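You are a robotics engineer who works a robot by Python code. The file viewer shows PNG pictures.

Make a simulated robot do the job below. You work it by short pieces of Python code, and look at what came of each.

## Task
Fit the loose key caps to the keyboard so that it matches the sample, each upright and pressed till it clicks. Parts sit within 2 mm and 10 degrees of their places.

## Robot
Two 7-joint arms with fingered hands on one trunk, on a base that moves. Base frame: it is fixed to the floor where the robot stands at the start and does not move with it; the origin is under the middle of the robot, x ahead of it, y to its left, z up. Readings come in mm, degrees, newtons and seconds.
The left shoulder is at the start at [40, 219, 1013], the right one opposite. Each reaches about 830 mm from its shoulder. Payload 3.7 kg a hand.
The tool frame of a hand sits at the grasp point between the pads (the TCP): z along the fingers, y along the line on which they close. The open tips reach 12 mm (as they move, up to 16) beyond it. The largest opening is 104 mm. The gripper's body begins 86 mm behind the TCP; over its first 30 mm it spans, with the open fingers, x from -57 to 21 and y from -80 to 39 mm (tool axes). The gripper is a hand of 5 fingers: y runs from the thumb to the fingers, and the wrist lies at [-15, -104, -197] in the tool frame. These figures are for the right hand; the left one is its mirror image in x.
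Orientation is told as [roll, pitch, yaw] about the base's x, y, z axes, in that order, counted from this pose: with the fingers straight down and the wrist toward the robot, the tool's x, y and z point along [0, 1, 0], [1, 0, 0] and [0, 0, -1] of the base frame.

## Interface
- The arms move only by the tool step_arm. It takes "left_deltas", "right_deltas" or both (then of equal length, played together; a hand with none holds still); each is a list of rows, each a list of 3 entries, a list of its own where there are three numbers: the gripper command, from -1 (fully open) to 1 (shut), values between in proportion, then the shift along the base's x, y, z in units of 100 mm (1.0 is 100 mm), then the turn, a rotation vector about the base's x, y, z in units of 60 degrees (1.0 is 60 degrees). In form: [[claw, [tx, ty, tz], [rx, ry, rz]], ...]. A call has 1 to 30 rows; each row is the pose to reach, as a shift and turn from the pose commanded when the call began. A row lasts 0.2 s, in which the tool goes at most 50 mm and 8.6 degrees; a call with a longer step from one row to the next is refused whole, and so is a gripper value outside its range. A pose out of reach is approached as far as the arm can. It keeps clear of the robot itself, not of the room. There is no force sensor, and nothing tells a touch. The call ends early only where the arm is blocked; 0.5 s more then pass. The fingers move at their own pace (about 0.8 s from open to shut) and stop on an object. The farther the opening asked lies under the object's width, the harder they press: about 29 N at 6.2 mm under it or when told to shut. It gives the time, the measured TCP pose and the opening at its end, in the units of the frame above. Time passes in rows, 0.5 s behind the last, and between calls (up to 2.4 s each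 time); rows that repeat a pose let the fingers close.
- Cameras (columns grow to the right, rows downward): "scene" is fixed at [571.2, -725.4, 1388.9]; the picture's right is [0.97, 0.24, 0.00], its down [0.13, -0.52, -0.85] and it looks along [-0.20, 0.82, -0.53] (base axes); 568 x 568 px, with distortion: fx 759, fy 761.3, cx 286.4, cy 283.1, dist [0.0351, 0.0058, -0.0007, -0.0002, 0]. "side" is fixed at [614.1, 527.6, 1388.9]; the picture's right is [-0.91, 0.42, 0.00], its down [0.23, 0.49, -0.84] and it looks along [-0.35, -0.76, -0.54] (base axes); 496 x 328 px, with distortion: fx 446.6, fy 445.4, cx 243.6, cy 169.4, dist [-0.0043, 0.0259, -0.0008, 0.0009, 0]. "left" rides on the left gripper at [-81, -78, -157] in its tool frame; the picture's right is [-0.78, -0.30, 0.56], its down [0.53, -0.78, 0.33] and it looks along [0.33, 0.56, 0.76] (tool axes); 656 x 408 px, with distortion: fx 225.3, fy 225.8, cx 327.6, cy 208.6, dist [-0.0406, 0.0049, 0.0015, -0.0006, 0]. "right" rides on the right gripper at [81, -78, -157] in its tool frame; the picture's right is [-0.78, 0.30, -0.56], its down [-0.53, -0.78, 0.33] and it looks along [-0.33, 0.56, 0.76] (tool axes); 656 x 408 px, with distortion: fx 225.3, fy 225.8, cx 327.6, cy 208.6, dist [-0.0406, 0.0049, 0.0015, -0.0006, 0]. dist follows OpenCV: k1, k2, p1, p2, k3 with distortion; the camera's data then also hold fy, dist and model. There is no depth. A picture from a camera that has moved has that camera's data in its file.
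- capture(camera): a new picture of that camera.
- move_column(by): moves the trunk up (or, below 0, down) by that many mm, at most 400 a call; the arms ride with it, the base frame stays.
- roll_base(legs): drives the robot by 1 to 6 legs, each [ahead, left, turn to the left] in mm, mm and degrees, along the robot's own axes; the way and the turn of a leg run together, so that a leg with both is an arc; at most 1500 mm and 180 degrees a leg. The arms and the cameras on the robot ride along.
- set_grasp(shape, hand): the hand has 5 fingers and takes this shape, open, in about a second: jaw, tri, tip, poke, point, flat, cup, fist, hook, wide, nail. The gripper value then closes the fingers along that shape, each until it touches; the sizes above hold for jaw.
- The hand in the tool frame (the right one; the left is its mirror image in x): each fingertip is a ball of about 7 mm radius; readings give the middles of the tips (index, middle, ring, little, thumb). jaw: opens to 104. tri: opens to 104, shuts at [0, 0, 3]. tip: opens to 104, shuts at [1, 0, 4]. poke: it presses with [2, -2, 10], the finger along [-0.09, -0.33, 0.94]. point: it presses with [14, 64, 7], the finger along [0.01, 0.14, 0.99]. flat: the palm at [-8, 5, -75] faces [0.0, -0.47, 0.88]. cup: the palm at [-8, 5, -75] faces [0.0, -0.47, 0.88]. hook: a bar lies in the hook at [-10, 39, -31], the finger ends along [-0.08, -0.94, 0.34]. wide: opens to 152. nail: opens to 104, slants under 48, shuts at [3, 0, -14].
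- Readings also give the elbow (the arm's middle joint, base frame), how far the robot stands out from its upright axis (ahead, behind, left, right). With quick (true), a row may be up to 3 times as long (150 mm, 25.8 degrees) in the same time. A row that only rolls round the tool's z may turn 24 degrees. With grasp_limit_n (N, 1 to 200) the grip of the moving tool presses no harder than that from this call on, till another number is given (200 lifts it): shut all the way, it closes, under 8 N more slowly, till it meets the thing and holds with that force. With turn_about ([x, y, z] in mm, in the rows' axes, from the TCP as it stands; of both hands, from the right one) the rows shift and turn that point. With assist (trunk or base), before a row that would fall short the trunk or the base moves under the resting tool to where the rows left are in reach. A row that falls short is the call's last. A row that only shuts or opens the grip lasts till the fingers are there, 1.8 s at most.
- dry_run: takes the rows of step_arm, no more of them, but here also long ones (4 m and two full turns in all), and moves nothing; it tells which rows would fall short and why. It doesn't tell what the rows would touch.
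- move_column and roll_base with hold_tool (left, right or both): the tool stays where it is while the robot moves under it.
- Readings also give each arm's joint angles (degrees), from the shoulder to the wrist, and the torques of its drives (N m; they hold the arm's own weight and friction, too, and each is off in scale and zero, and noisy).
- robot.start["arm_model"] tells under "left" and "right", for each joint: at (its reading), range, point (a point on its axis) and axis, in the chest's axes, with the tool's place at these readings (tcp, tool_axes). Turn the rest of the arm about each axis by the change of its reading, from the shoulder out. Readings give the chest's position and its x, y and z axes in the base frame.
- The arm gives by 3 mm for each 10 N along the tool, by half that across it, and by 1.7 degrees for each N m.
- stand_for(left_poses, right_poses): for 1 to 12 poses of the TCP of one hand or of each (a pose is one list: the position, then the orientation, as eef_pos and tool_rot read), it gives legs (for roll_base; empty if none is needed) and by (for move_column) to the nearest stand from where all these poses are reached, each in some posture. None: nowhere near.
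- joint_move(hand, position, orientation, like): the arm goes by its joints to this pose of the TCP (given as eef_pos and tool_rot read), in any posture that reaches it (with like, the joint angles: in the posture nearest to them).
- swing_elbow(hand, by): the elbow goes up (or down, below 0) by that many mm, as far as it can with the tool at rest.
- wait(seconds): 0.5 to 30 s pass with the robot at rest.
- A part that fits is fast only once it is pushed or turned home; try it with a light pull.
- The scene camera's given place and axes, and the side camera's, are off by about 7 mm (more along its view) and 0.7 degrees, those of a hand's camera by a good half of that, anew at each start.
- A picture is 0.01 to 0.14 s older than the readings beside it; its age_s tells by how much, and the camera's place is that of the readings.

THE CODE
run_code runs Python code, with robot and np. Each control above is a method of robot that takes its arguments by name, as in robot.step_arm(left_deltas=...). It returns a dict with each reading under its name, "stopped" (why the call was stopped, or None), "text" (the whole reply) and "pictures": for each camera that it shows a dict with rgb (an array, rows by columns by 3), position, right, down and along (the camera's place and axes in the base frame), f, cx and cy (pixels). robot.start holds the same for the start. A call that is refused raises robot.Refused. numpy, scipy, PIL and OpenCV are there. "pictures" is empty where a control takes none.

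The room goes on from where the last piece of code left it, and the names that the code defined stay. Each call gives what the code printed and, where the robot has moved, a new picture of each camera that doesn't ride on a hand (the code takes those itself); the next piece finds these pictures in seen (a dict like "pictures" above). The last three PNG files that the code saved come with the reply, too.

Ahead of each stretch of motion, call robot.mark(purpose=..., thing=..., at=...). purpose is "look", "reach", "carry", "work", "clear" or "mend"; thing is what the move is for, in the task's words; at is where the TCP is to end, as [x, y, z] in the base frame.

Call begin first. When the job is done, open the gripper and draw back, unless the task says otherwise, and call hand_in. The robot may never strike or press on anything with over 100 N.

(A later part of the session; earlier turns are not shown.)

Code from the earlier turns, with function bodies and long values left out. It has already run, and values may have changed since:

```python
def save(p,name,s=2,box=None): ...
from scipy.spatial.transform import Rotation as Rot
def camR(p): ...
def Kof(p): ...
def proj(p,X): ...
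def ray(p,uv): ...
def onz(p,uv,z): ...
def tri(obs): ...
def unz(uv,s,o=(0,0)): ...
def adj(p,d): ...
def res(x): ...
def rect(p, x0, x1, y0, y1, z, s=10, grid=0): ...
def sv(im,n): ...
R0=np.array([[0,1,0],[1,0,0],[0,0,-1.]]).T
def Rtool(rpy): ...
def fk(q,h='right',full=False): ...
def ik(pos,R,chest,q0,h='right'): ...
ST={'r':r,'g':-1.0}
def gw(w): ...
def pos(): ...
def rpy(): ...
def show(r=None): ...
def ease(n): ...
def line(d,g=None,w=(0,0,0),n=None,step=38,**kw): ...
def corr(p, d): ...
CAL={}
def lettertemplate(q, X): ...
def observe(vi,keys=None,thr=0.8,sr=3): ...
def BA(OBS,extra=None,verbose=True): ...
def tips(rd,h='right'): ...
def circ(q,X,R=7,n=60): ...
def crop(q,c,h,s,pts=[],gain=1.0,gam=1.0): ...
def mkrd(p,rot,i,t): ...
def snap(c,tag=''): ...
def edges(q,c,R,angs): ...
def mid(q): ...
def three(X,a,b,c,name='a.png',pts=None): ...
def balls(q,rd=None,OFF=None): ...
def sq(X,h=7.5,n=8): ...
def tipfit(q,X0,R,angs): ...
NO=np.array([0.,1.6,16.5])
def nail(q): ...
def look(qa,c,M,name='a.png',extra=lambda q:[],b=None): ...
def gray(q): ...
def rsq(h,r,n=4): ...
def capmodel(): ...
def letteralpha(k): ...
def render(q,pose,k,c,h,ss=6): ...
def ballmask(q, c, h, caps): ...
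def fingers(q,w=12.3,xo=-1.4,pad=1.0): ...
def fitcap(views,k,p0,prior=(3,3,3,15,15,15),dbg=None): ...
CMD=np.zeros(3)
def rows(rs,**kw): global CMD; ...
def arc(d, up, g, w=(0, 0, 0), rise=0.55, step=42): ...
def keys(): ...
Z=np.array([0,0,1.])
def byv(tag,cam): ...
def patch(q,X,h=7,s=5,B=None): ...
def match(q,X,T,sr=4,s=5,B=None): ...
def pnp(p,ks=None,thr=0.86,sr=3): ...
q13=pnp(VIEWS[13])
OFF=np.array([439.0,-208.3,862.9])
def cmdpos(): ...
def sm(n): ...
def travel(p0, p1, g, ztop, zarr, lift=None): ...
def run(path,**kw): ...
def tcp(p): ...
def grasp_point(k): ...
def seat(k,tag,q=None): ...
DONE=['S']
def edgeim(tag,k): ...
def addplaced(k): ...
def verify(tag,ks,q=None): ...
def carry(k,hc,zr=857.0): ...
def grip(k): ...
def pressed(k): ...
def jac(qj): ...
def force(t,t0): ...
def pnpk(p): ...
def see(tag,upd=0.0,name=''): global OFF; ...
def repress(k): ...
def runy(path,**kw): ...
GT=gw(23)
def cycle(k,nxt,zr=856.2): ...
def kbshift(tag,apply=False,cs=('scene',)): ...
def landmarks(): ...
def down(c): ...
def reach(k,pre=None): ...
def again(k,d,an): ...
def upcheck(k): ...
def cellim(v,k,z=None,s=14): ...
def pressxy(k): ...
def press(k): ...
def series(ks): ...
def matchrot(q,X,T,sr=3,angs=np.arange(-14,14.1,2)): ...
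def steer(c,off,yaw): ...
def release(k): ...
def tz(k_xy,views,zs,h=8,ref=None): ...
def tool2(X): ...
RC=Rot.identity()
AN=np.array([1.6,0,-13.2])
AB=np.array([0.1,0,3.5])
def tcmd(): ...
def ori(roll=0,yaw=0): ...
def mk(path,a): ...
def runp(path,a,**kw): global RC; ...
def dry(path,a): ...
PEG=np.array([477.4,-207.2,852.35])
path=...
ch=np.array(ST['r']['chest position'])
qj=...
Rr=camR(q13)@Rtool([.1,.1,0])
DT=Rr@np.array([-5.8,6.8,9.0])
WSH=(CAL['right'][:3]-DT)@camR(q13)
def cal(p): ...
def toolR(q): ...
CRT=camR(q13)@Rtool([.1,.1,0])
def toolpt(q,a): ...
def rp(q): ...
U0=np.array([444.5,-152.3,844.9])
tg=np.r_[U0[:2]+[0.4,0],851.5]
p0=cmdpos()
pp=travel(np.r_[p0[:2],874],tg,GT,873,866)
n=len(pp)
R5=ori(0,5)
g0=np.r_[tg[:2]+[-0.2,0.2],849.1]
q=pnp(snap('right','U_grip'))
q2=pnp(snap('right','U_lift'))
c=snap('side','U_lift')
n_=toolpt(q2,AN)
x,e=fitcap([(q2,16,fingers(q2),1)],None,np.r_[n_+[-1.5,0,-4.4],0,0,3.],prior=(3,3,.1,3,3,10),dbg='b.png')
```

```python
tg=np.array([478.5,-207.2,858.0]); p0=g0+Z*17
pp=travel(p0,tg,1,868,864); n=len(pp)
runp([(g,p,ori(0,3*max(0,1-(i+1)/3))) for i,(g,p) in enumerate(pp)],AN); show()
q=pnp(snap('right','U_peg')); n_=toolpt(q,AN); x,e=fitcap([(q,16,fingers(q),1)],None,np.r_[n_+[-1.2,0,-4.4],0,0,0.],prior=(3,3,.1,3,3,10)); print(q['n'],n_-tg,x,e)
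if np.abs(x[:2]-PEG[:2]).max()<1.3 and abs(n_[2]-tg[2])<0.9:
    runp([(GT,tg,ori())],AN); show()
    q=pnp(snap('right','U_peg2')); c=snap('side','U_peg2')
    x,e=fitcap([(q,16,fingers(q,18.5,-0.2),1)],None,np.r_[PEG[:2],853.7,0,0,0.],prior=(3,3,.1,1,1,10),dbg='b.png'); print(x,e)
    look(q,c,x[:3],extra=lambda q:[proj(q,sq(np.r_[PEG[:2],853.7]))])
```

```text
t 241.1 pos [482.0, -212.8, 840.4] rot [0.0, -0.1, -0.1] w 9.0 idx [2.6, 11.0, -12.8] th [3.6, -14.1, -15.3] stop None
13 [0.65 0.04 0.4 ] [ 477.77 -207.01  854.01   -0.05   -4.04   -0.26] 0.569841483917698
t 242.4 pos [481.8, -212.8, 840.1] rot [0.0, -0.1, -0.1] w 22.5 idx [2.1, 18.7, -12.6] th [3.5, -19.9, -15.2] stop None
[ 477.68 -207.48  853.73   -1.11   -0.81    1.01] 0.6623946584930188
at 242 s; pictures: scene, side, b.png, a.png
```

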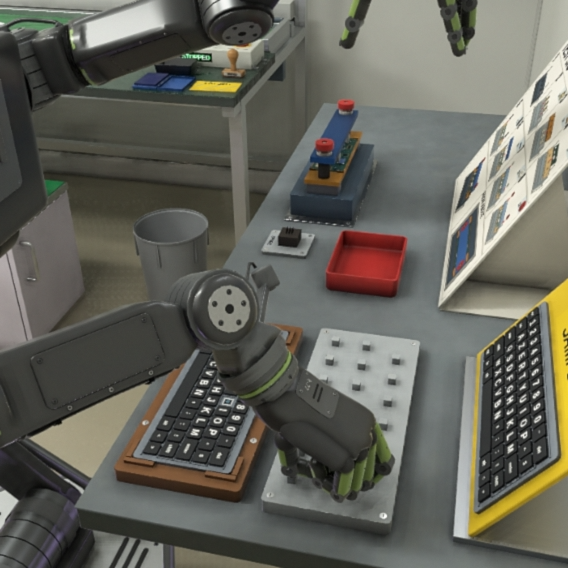

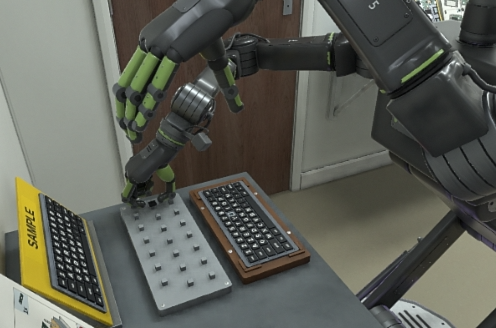

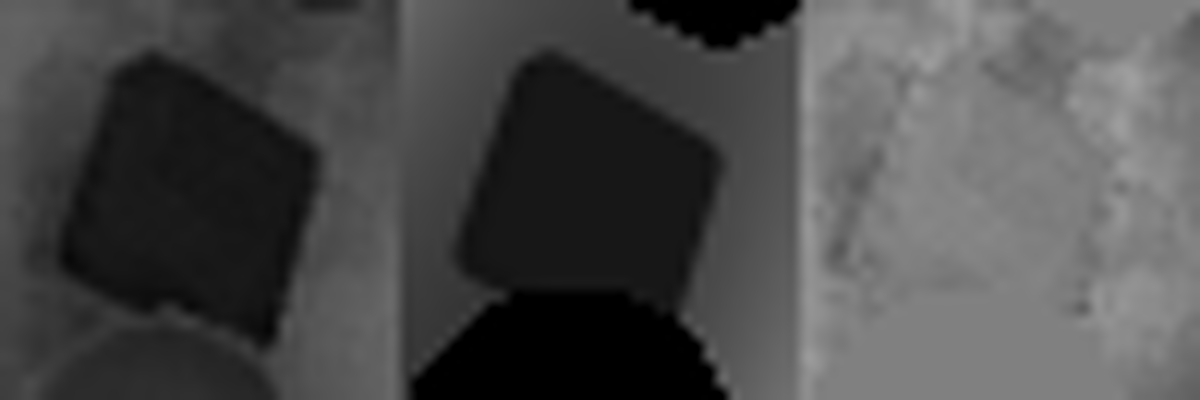

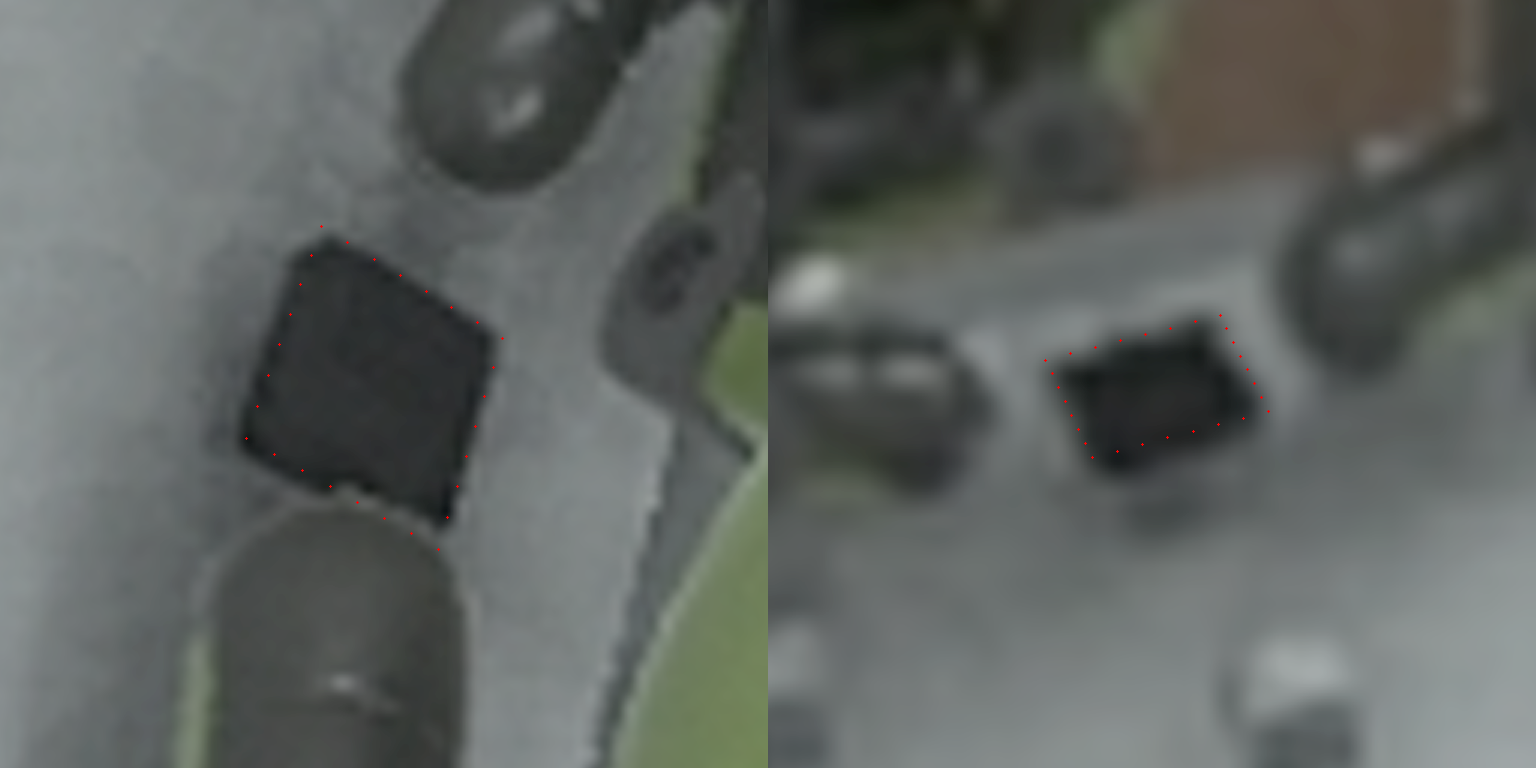

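```python
UP=np.array([477.6,-207.5,853.7]); GP=UP+[0,-2.0,-1.35]
robot.mark(purpose='reach',thing='key cap U (face down)',at=[480.5,-215,852])
b0=tg+[0,-1.5,-16.7]   # where the round pinch point is now
path=[(GT,b0+Z*8,ori()),(GT,b0+Z*20,ori(2))]
for s_ in ease(8): path.append((GT,b0+Z*20+(GP+Z*26-b0-Z*20)*min(1,s_*1.4),ori(2+53*s_)))
runp(path,AB); show()
r=robot.set_grasp(shape='tip',hand='right'); ST['r']=r; ST['g']=-1
G27=gw(27); R55=ori(55)
runp([(G27,GP+Z*26,R55),(G27,GP+Z*16,R55),(G27,GP+Z*8,R55)],AB); show()
a=snap('right','U_r1'); b=snap('scene','U_r1'); c=snap('side','U_r1'); q=pnp(a,sr=4); print(q['n'],q['rms'],q['d'],toolpt(q,AB)-GP,rp(q))
def tipsw(q): f=np.array(q['rd']['right_fingertips']); return [toolpt(q,f[0]),toolpt(q,f[4])]
B=tipsw(q); print(B)
look(q,c,GP+Z*4,extra=lambda q:[proj(q,sq(UP)),circ(q,B[0],6.7,24),circ(q,B[1],7.9,24)],b=b)
save(a,'b.png')
```

```text
t 245.0 pos [481.8, -217.4, 875.1] rot [55.2, 0.2, 0.2] w 23.4 idx [1.7, 18.7, -14.1] th [3.6, -18.7, -14.9] stop None
t 248.5 pos [480.1, -216.4, 855.9] rot [55.2, 0.2, 0.3] w 29.3 idx [0.1, 21.1, 3.9] th [-0.4, -22.5, 3.2] stop None
51 0.085 [ 0.25 -1.2   0.34  0.21  0.05  0.13] [ 0.23 -0.81  7.69] [55.19  0.36  0.27]
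[array([ 498.93, -209.88,  859.68]), array([ 455.33, -210.95,  859.94])]
at 248 s; pictures: scene, side, a.png, b.png
```

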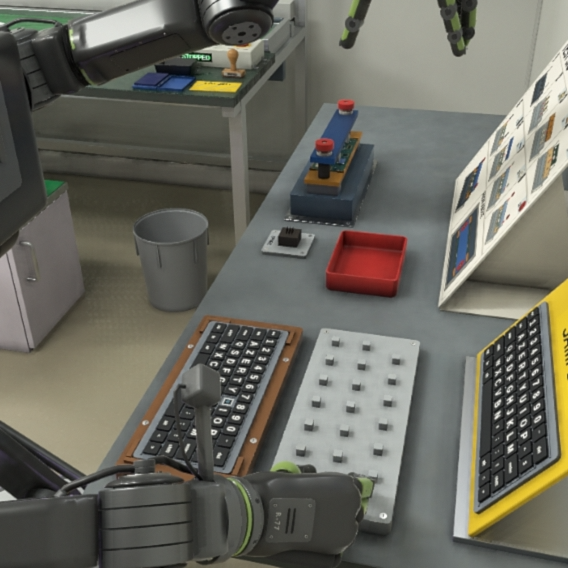

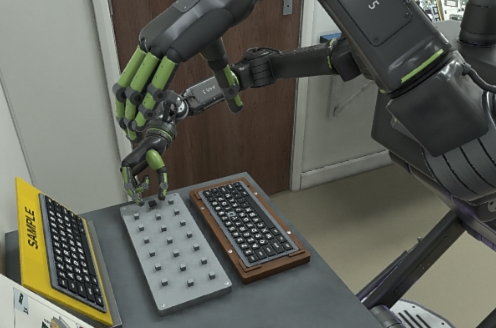

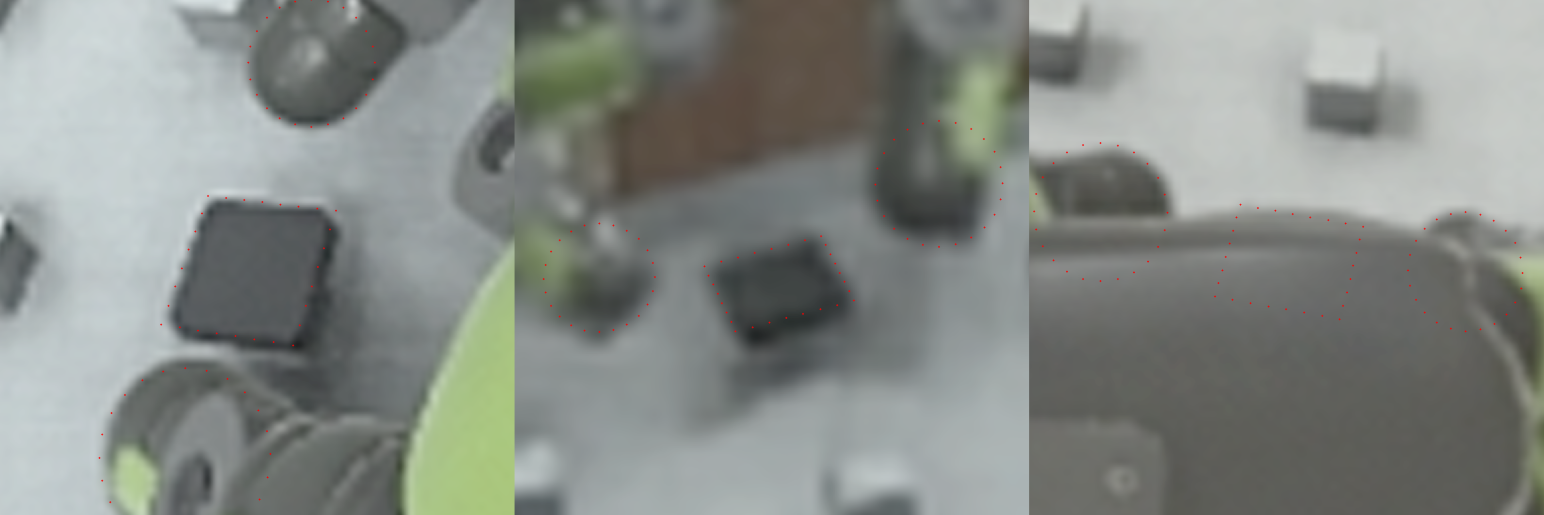

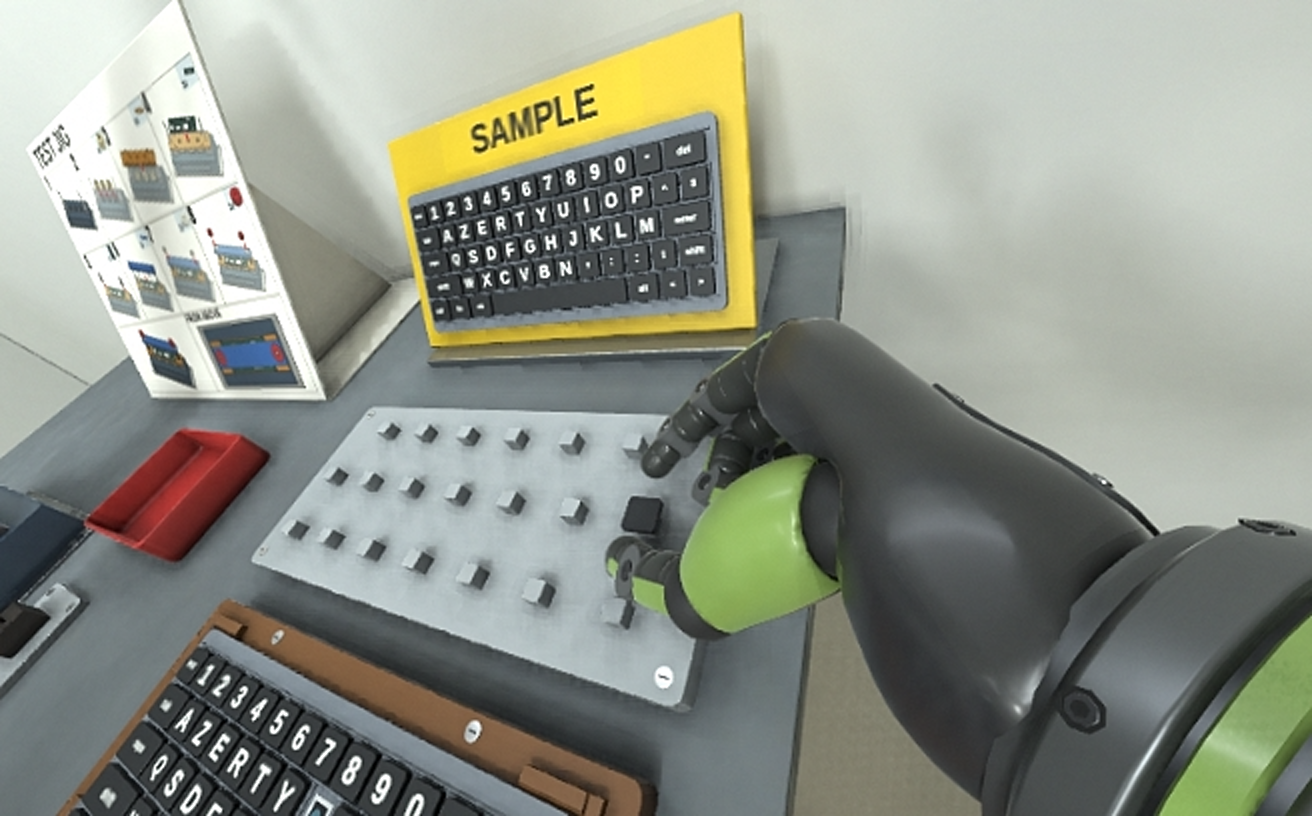

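```python
GC=GP+[-0.1,0.5,0.2]
runp([(G27,GC+Z*3,R55),(G27,GC,R55)],AB); show()
a=snap('right','U_r2'); b=snap('scene','U_r2'); c=snap('side','U_r2'); q=pnp(a,sr=4); print(q['n'],q['rms'],toolpt(q,AB)-GP,rp(q))
B=tipsw(q); print(B)
look(q,c,GP,extra=lambda q:[proj(q,sq(UP)),circ(q,B[0],6.7,24),circ(q,B[1],7.9,24)])
```

```text
t 249.3 pos [482.0, -214.9, 847.9] rot [55.2, 0.2, 0.3] w 29.3 idx [0.1, 21.1, 3.9] th [-0.4, -22.5, 3.2] stop None
50 0.076 [ 0.28 -0.22  0.08] [55.2   0.36  0.25]
[array([ 498.97, -209.3 ,  852.07]), array([ 455.38, -210.35,  852.34])]
at 249 s; pictures: scene, side, a.png
```

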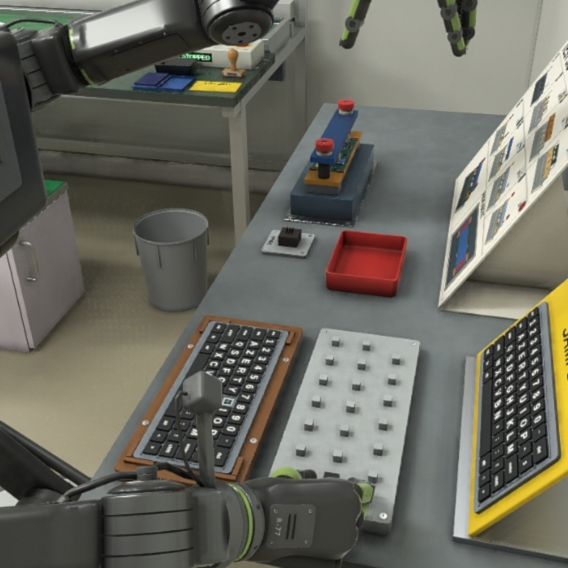

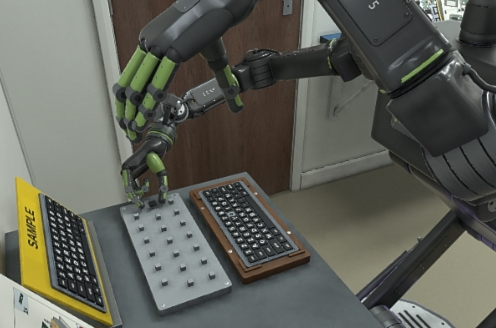

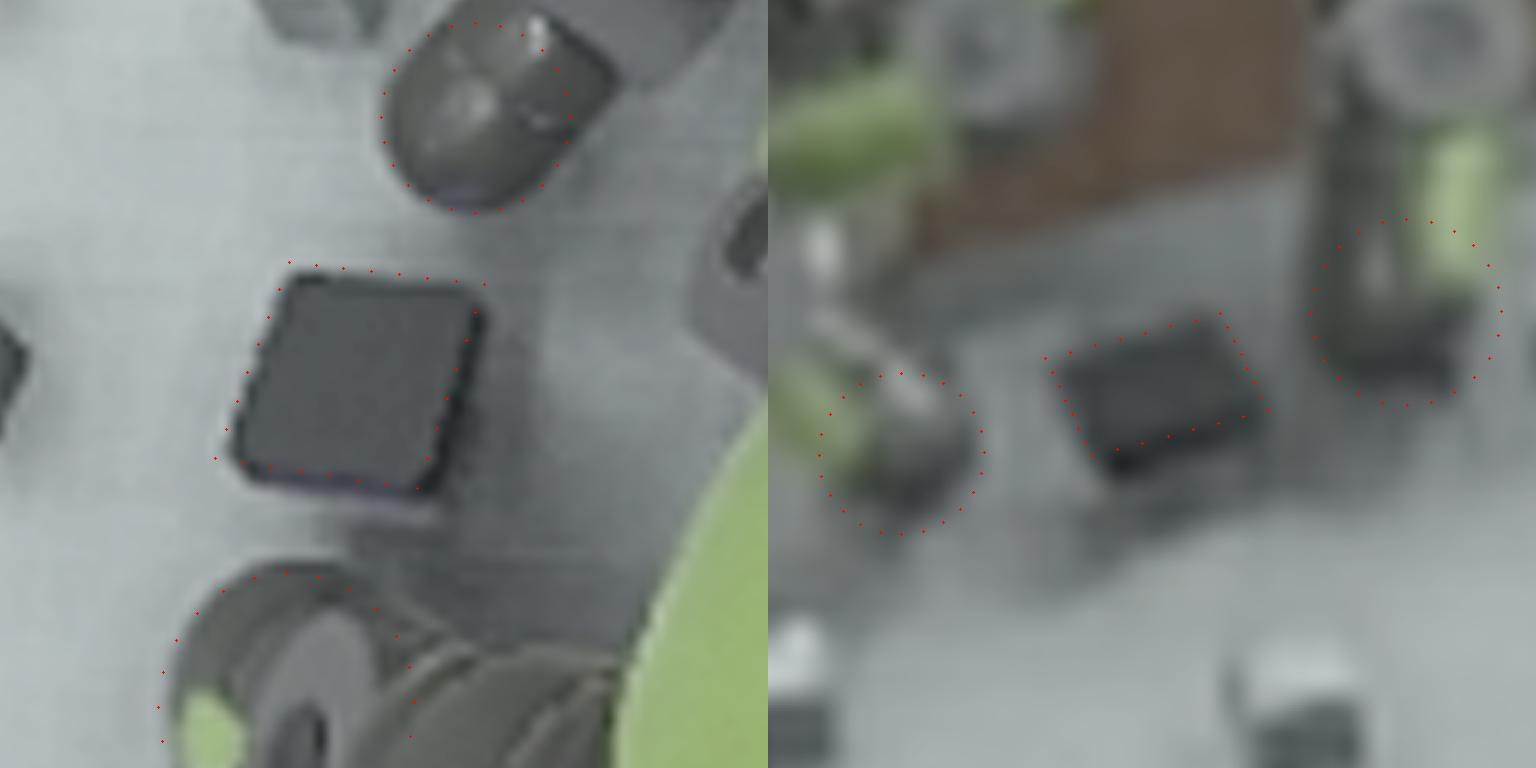

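```python
runp([(1,GC,R55)],AB,grasp_limit_n=4); show()
q1=pnp(snap('right','U_r3'),sr=4); c1=snap('side','U_r3'); print(toolpt(q1,AB)-GP); look(q1,c1,GP,'b.png',extra=lambda q:[proj(q,sq(UP))])
if ST['r']['right_width']>10:
    robot.mark(purpose='work',thing='key cap U (turn it face up)',at=[459,-76,852])
    runp([(1,GC+Z*2.5,R55),(1,GC+Z*5,R55)],AB); show()
    q=pnp(snap('right','U_r4'),sr=4); c=snap('side','U_r4'); print(toolpt(q,AB)-GP); look(q,c,GP+Z*5,extra=lambda q:[proj(q,sq(UP+Z*5))])
```

```text
t 250.8 pos [481.9, -215.1, 847.9] rot [55.2, 0.2, 0.3] w 11.8 idx [0.6, 11.9, 4.1] th [0.9, -13.9, 3.3] stop None
[ 0.06 -0.52 -0.06]
t 251.7 pos [480.6, -216.4, 853.4] rot [55.2, 0.2, 0.3] w 9.6 idx [0.6, 11.9, 4.1] th [0.3, -13.9, 2.8] stop None
[ 0.23 -0.64  4.88]
at 252 s; pictures: scene, side, b.png, a.png
```

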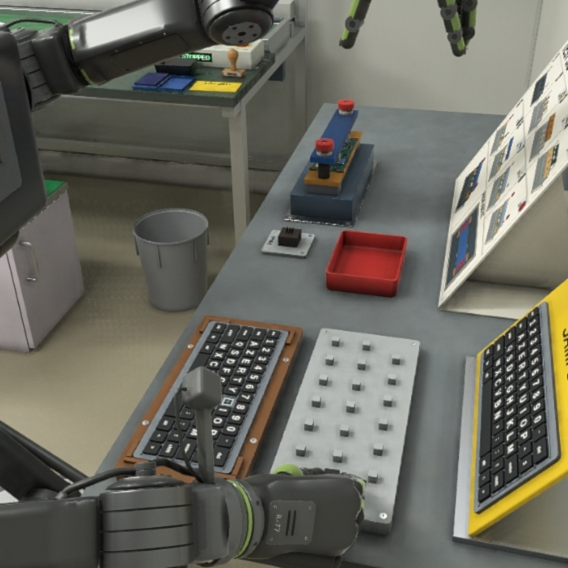

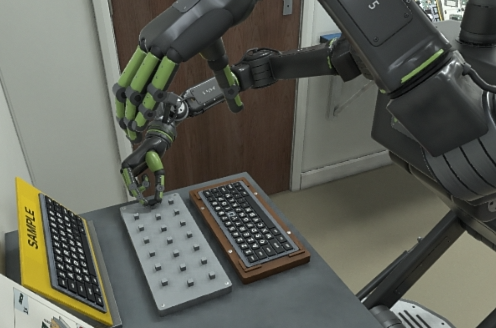

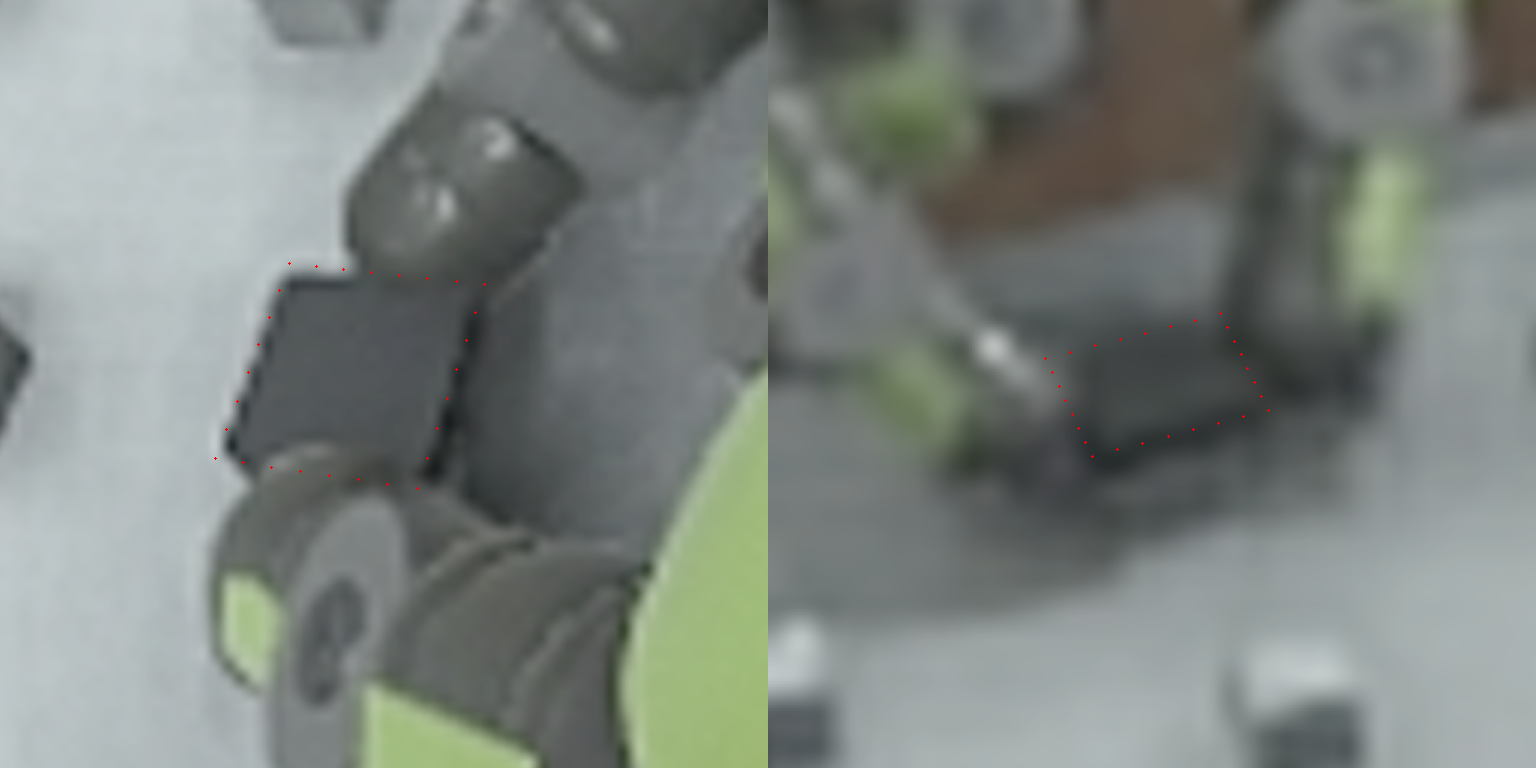

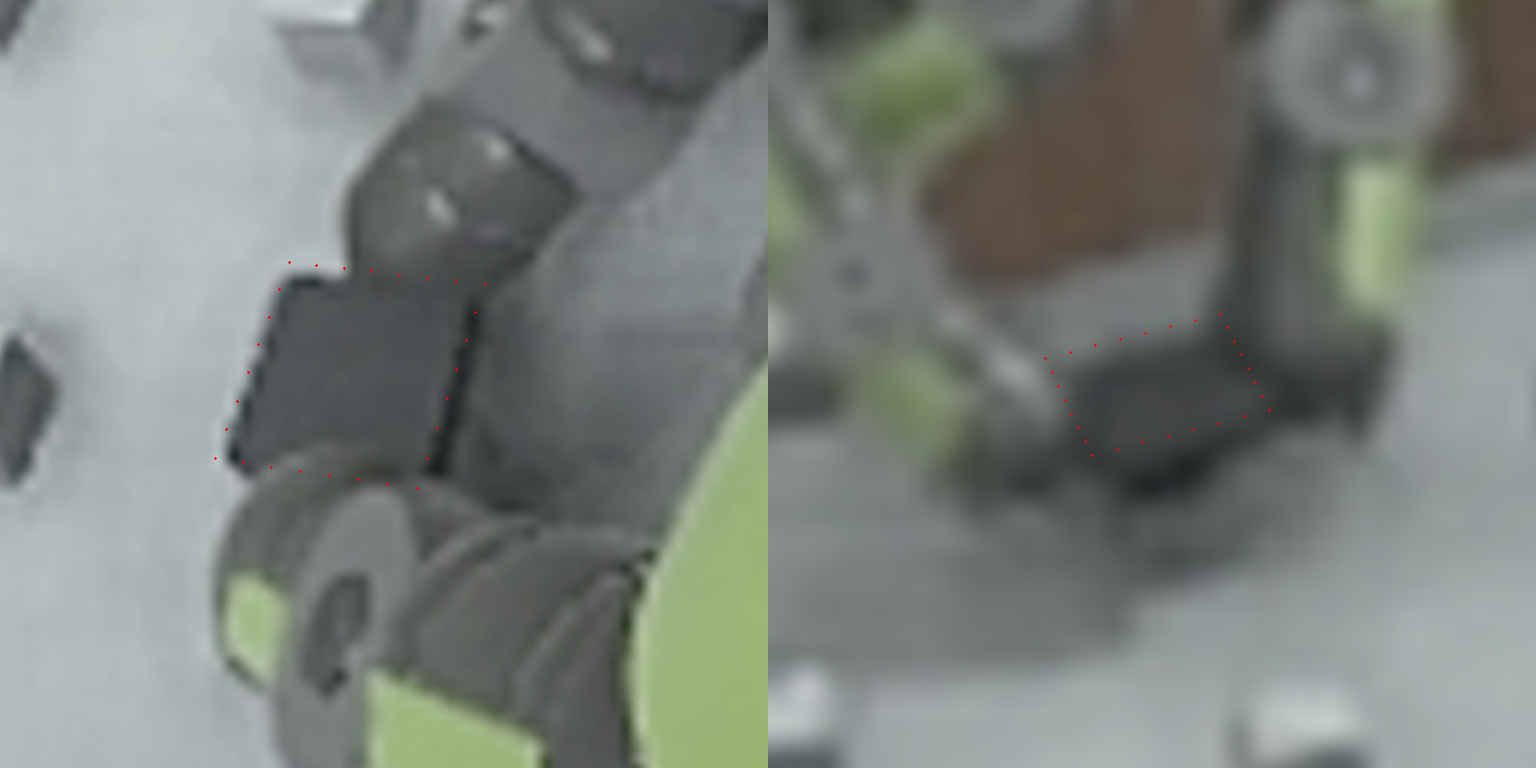

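```python
a5=snap('right','U_r5')
sv(np.hstack([crop(v,(320,255),18,14,gam=0.7) for v in (byv('U_r3','right'),byv('U_r4','right'),a5)]),'a.png')
for t in ('U_r3','U_r4','U_r5'):
    q=pnp(byv(t,'right'),sr=4); p=toolpt(q,AB); B=tipsw(q)
    caps=[(B[0]+[1.5,0,0],B[0]+[20,-10,7],6.7),(B[1],B[1]+[-8,-17,12],8.6)]
    x,e=fitcap([(q,16,caps,1),(cal(byv('U_r4' if t=='U_r5' else t,'side')),6,caps,0.6)],None,np.r_[p+[-0.7,2.5,1.35],0,0,0],prior=(2,2,1,15,15,10)); print(t,x[:3]-p,x[3:],e)
```

```text
U_r3 [-1.07  0.67  4.59] [2.4  6.17 5.35] 1.028177704619842
U_r4 [0.24 3.27 0.2 ] [3.68 1.16 3.66] 1.0961553791985377
U_r5 [0.32 3.29 0.2 ] [3.53 1.82 4.05] 1.0767944909042386
at 252 s; pictures: a.png
```

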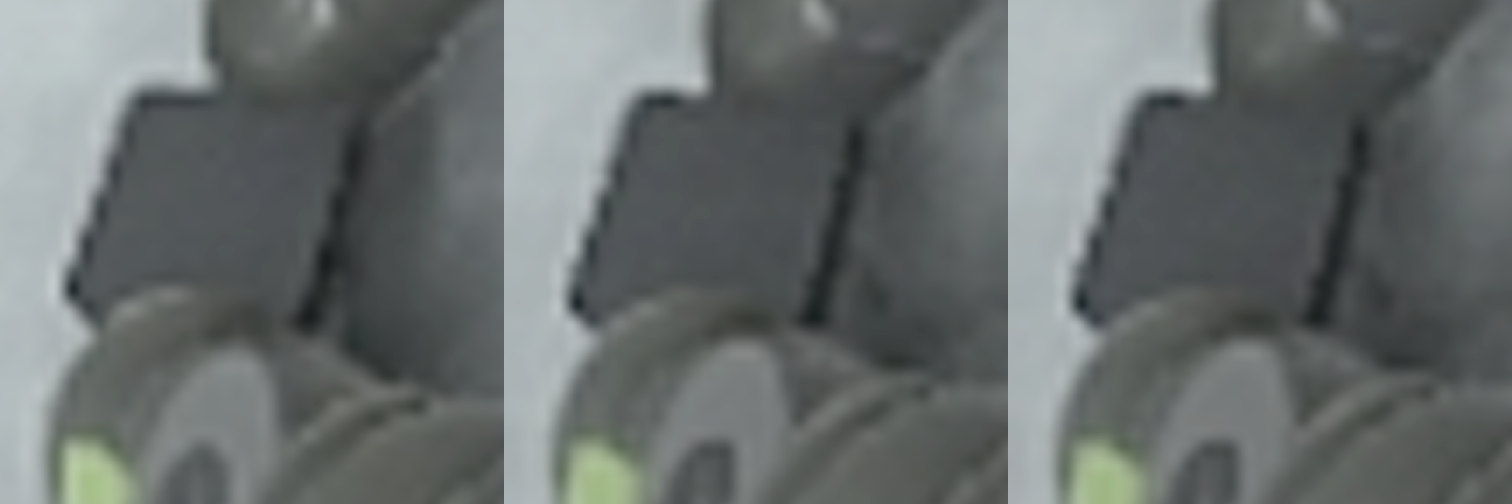

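```python
RL=np.array([456.5,-78.0,852.0]); p0=GC+Z*5
path=[(1,GC+Z*13,ori(54))]
E_=ease(17)
for i,s_ in enumerate(E_):
    u=np.clip((s_-0.08)/0.85,0,1); u=3*u*u-2*u**3
    z=873 if s_<0.75 else 873-(s_-0.75)/0.25*9
    path.append((1,np.r_[GC[:2]+(RL-GC)[:2]*u,z],ori(54-112*s_)))
RM=ori(-58); path+=[(1,RL+Z*7.5,RM),(1,RL+Z*4,RM)]
runp(path,AB); show()
a=snap('right','U_r6'); b=snap('scene','U_r6'); c=snap('side','U_r6'); q=cal(a); 
try: q=pnp(a,sr=4); print(q['n'],q['rms'])
except Exception as ex: print(ex)
print(toolpt(q,AB)-RL,rp(q))
def capedges(pose):
    R=Rot.from_rotvec(np.radians(pose[3:])).as_matrix(); return np.r_[sq([0,0,0]),sq([0,0,-2.7],n=3)]@R.T+pose[:3]
p=toolpt(q,AB); Rc=Rot.from_euler('x',-113,degrees=True); pose=np.r_[p+Rc.apply([-0.7,2.5,1.35]),-113,0,0]
look(q,c,p,extra=lambda q:[proj(q,capedges(pose))],b=b); save(a,'b.png')
```

```text
t 256.8 pos [459.5, -77.9, 851.2] rot [-57.9, -0.1, -0.1] w 10.4 idx [1.5, 11.0, 3.9] th [0.3, -15.6, 3.2] stop None
28 0.066
[-0.22 -0.63  2.86] [-57.81  -0.33  -0.13]
at 257 s; pictures: scene, side, a.png, b.png
```

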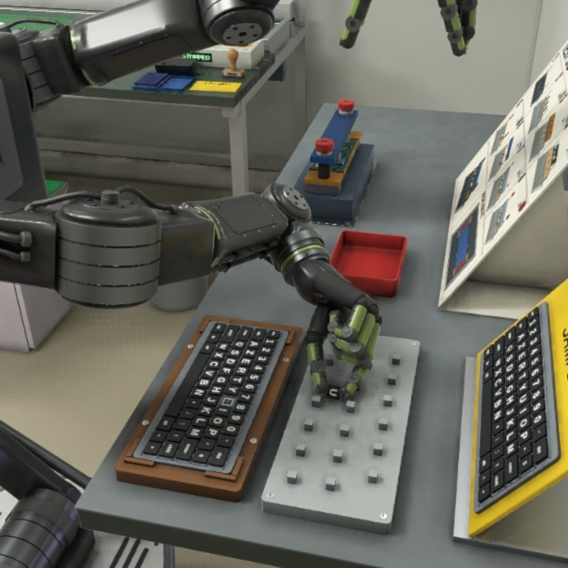

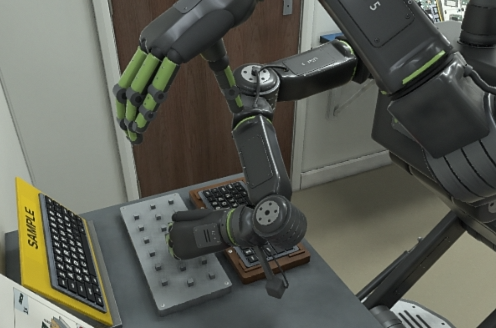

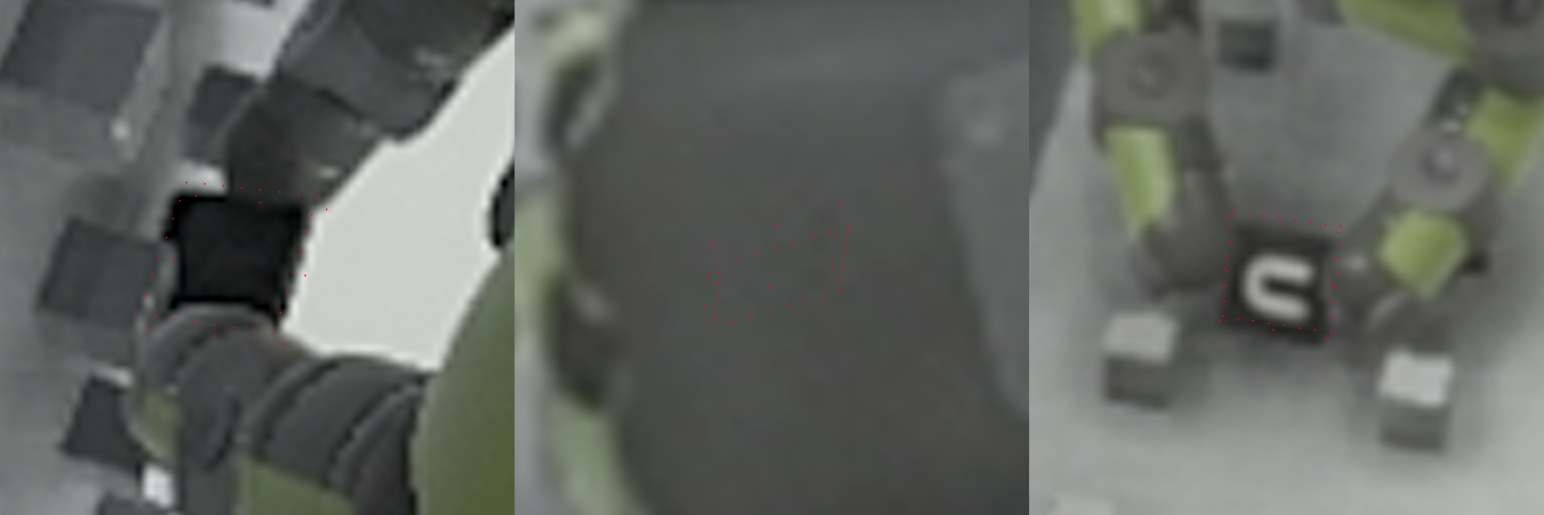

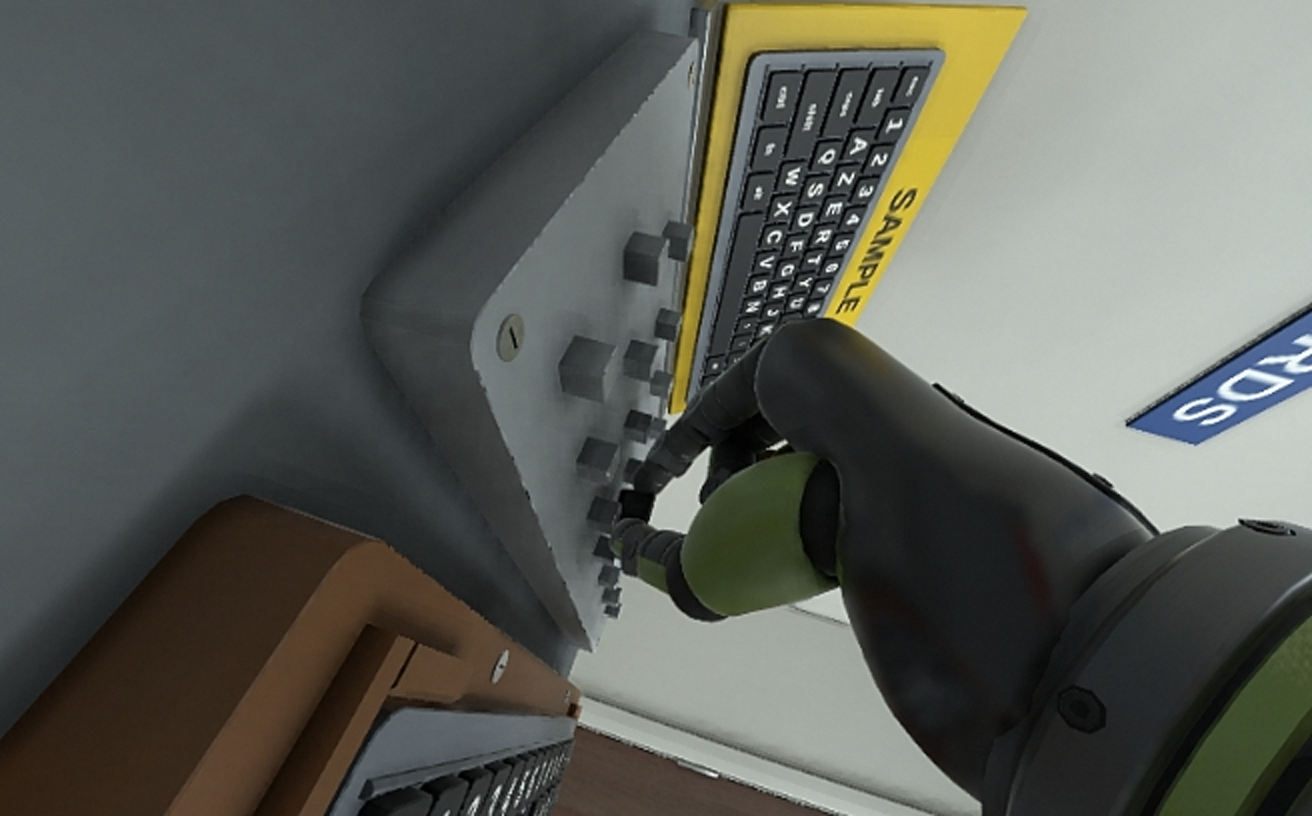

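```python
G25=gw(25)
runp([(1,RL+Z*1.5,RM)],AB); 
q=pnp(snap('right','U_r7'),sr=4); print(toolpt(q,AB)-RL); b0_=snap('scene','U_r7')
runp([(G25,RL+Z*1.5,RM)],AB); show()
b=snap('scene','U_r8'); a=snap('right','U_r8')
sv(np.hstack([crop(v,proj(cal(v),RL)[0],30,12,gam=0.7) for v in (b0_,b)]),'a.png')
```

```text
[ 0.4  -0.2   1.45]
t 258.8 pos [461.3, -78.4, 849.4] rot [-57.9, -0.1, -0.1] w 25.0 idx [-0.2, 20.0, 4.1] th [0.1, -20.1, 2.6] stop None
at 259 s; pictures: scene, side, a.png
```

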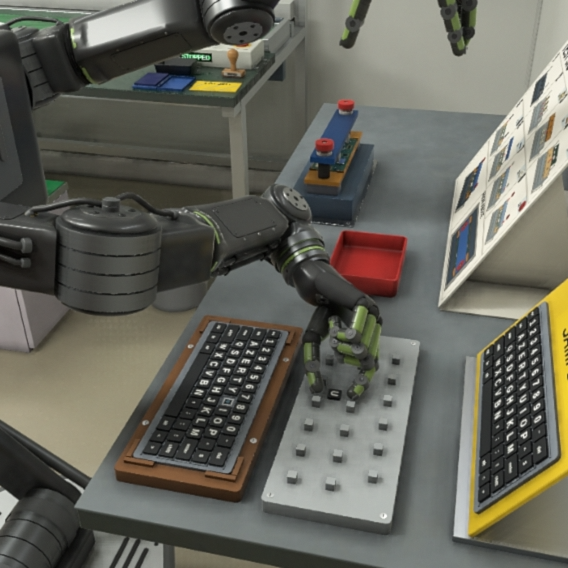

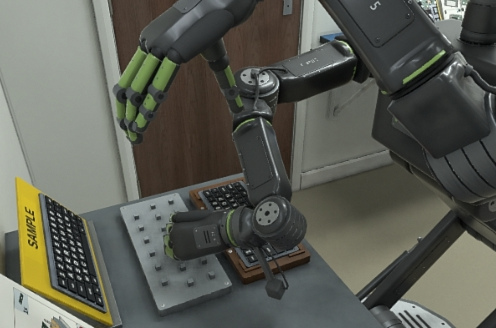

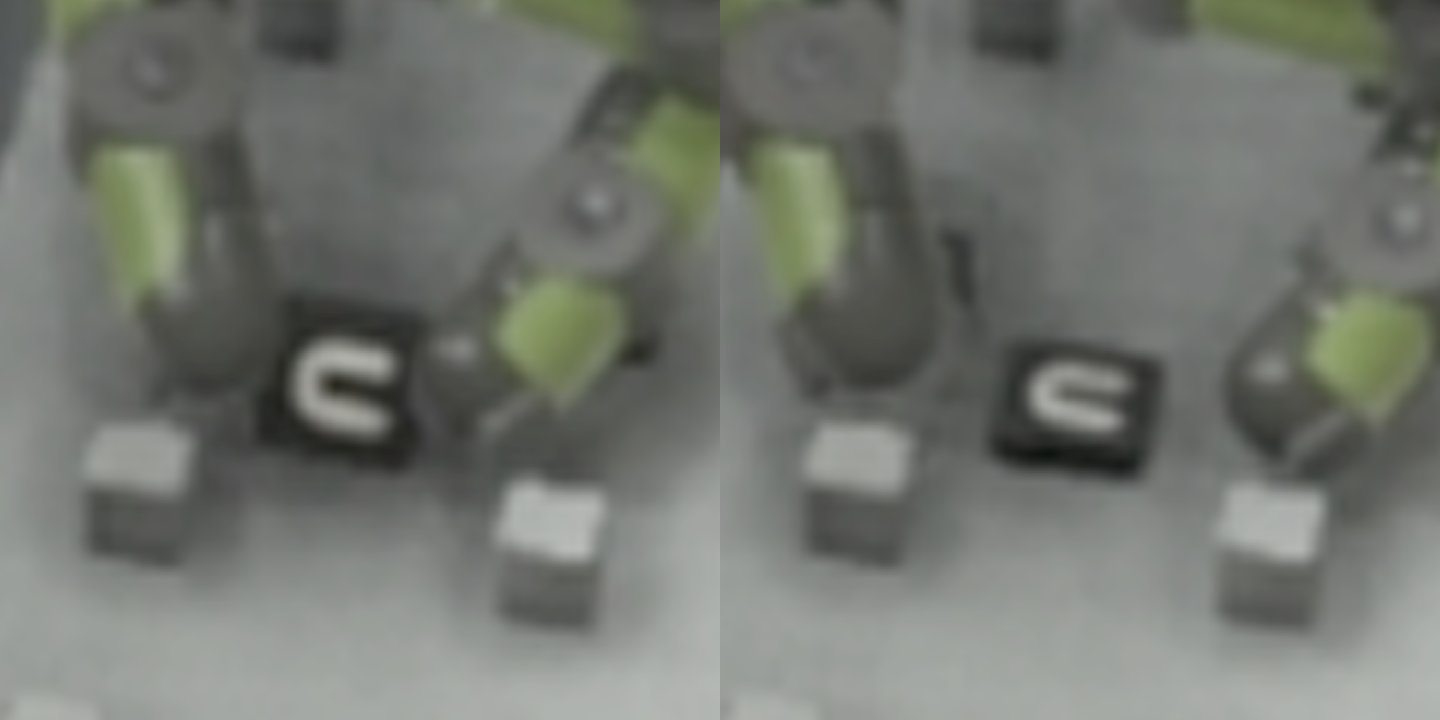

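```python
import inspect
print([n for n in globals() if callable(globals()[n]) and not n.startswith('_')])
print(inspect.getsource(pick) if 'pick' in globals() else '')
s=cal(snap('scene','u0')); sd=cal(snap('side','u0')); q=snap('right','u0')
sv(np.hstack([crop(s,proj(s,np.array([456,-74,845.]))[0],24,14,gam=0.7),crop(sd,proj(sd,np.array([456,-74,845.]))[0],24,14,gam=0.7)]),'a.png')
sv(q['rgb'],'b.png'); show()
```

```text
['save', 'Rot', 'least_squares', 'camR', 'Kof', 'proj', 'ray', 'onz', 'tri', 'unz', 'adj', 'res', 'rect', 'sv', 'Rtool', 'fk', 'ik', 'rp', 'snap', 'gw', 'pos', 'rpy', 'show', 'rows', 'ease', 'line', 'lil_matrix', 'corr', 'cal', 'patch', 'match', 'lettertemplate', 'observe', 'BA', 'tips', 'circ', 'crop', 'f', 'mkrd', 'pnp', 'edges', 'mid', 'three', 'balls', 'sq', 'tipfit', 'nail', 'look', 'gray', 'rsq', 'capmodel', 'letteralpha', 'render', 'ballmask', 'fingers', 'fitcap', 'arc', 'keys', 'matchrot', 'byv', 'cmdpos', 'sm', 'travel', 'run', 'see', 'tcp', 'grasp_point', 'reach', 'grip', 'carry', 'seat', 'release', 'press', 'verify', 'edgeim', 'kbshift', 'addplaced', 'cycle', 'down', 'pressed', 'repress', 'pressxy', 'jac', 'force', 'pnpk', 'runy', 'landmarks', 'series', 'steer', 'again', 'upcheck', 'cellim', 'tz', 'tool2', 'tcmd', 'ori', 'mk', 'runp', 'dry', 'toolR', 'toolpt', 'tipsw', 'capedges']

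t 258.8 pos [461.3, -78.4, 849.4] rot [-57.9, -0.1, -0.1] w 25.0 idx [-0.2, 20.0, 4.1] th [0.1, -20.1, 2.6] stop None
at 259 s; pictures: a.png, b.png
```

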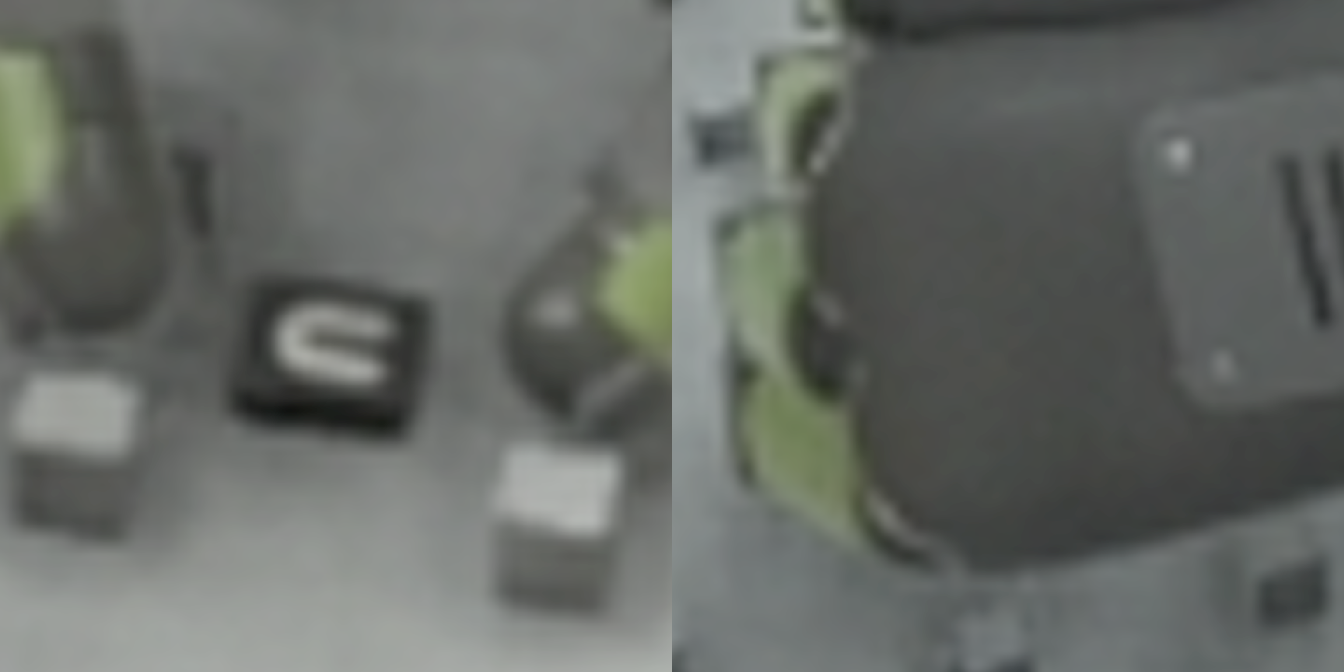

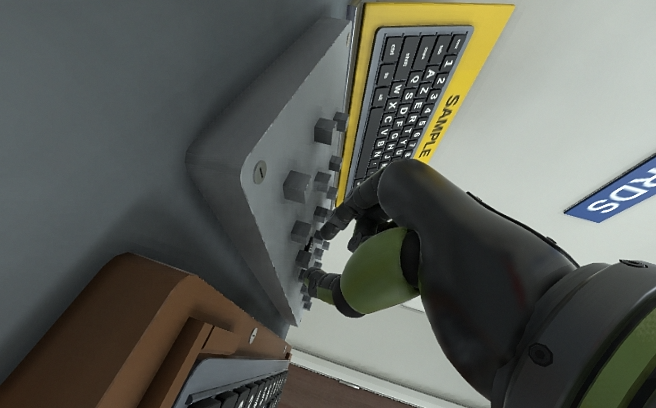

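```python
print(CMD,OFF,NO,cmdpos(),RC.as_euler('xyz',degrees=True))
```

```text
[ 17.62 134.96   5.56] [ 438.88 -208.44  863.08] [ 0.   1.6 16.5] [456.5  -73.48 868.64] [-58.   0.   0.]
at 259 s; pictures: none, as the robot has not moved
```

```python
P0=RL+Z*1.5; P1=np.array([456.3,-74.,886.])
robot.mark(purpose='reach',thing='key cap U',at=[461,-78,885])
path=[(G25,P0+Z*7,ori(-57))]
for s_ in ease(8):
    p=P0+Z*7+(P1-P0-Z*7)*np.array([s_,s_,min(1,1.7*s_)])
    path.append((G25,p,ori(-57*(1-s_))))
print(np.diff([e[2].as_euler('xyz',degrees=True)[0] for e in path]))
dry(path,AB)
```

```text
[4.79 6.79 8.13 8.79 8.79 8.13 6.79 4.79]
every row is in reach
right fingertips at the last pose, as now bent (base frame): [[479.0, -77.0, 880.0], [456.0, -85.0, 934.0], [451.0, -102.0, 941.0], [451.0, -113.0, 946.0], [438.0, -77.0, 881.0]]
at 259 s; pictures: scene, side
```

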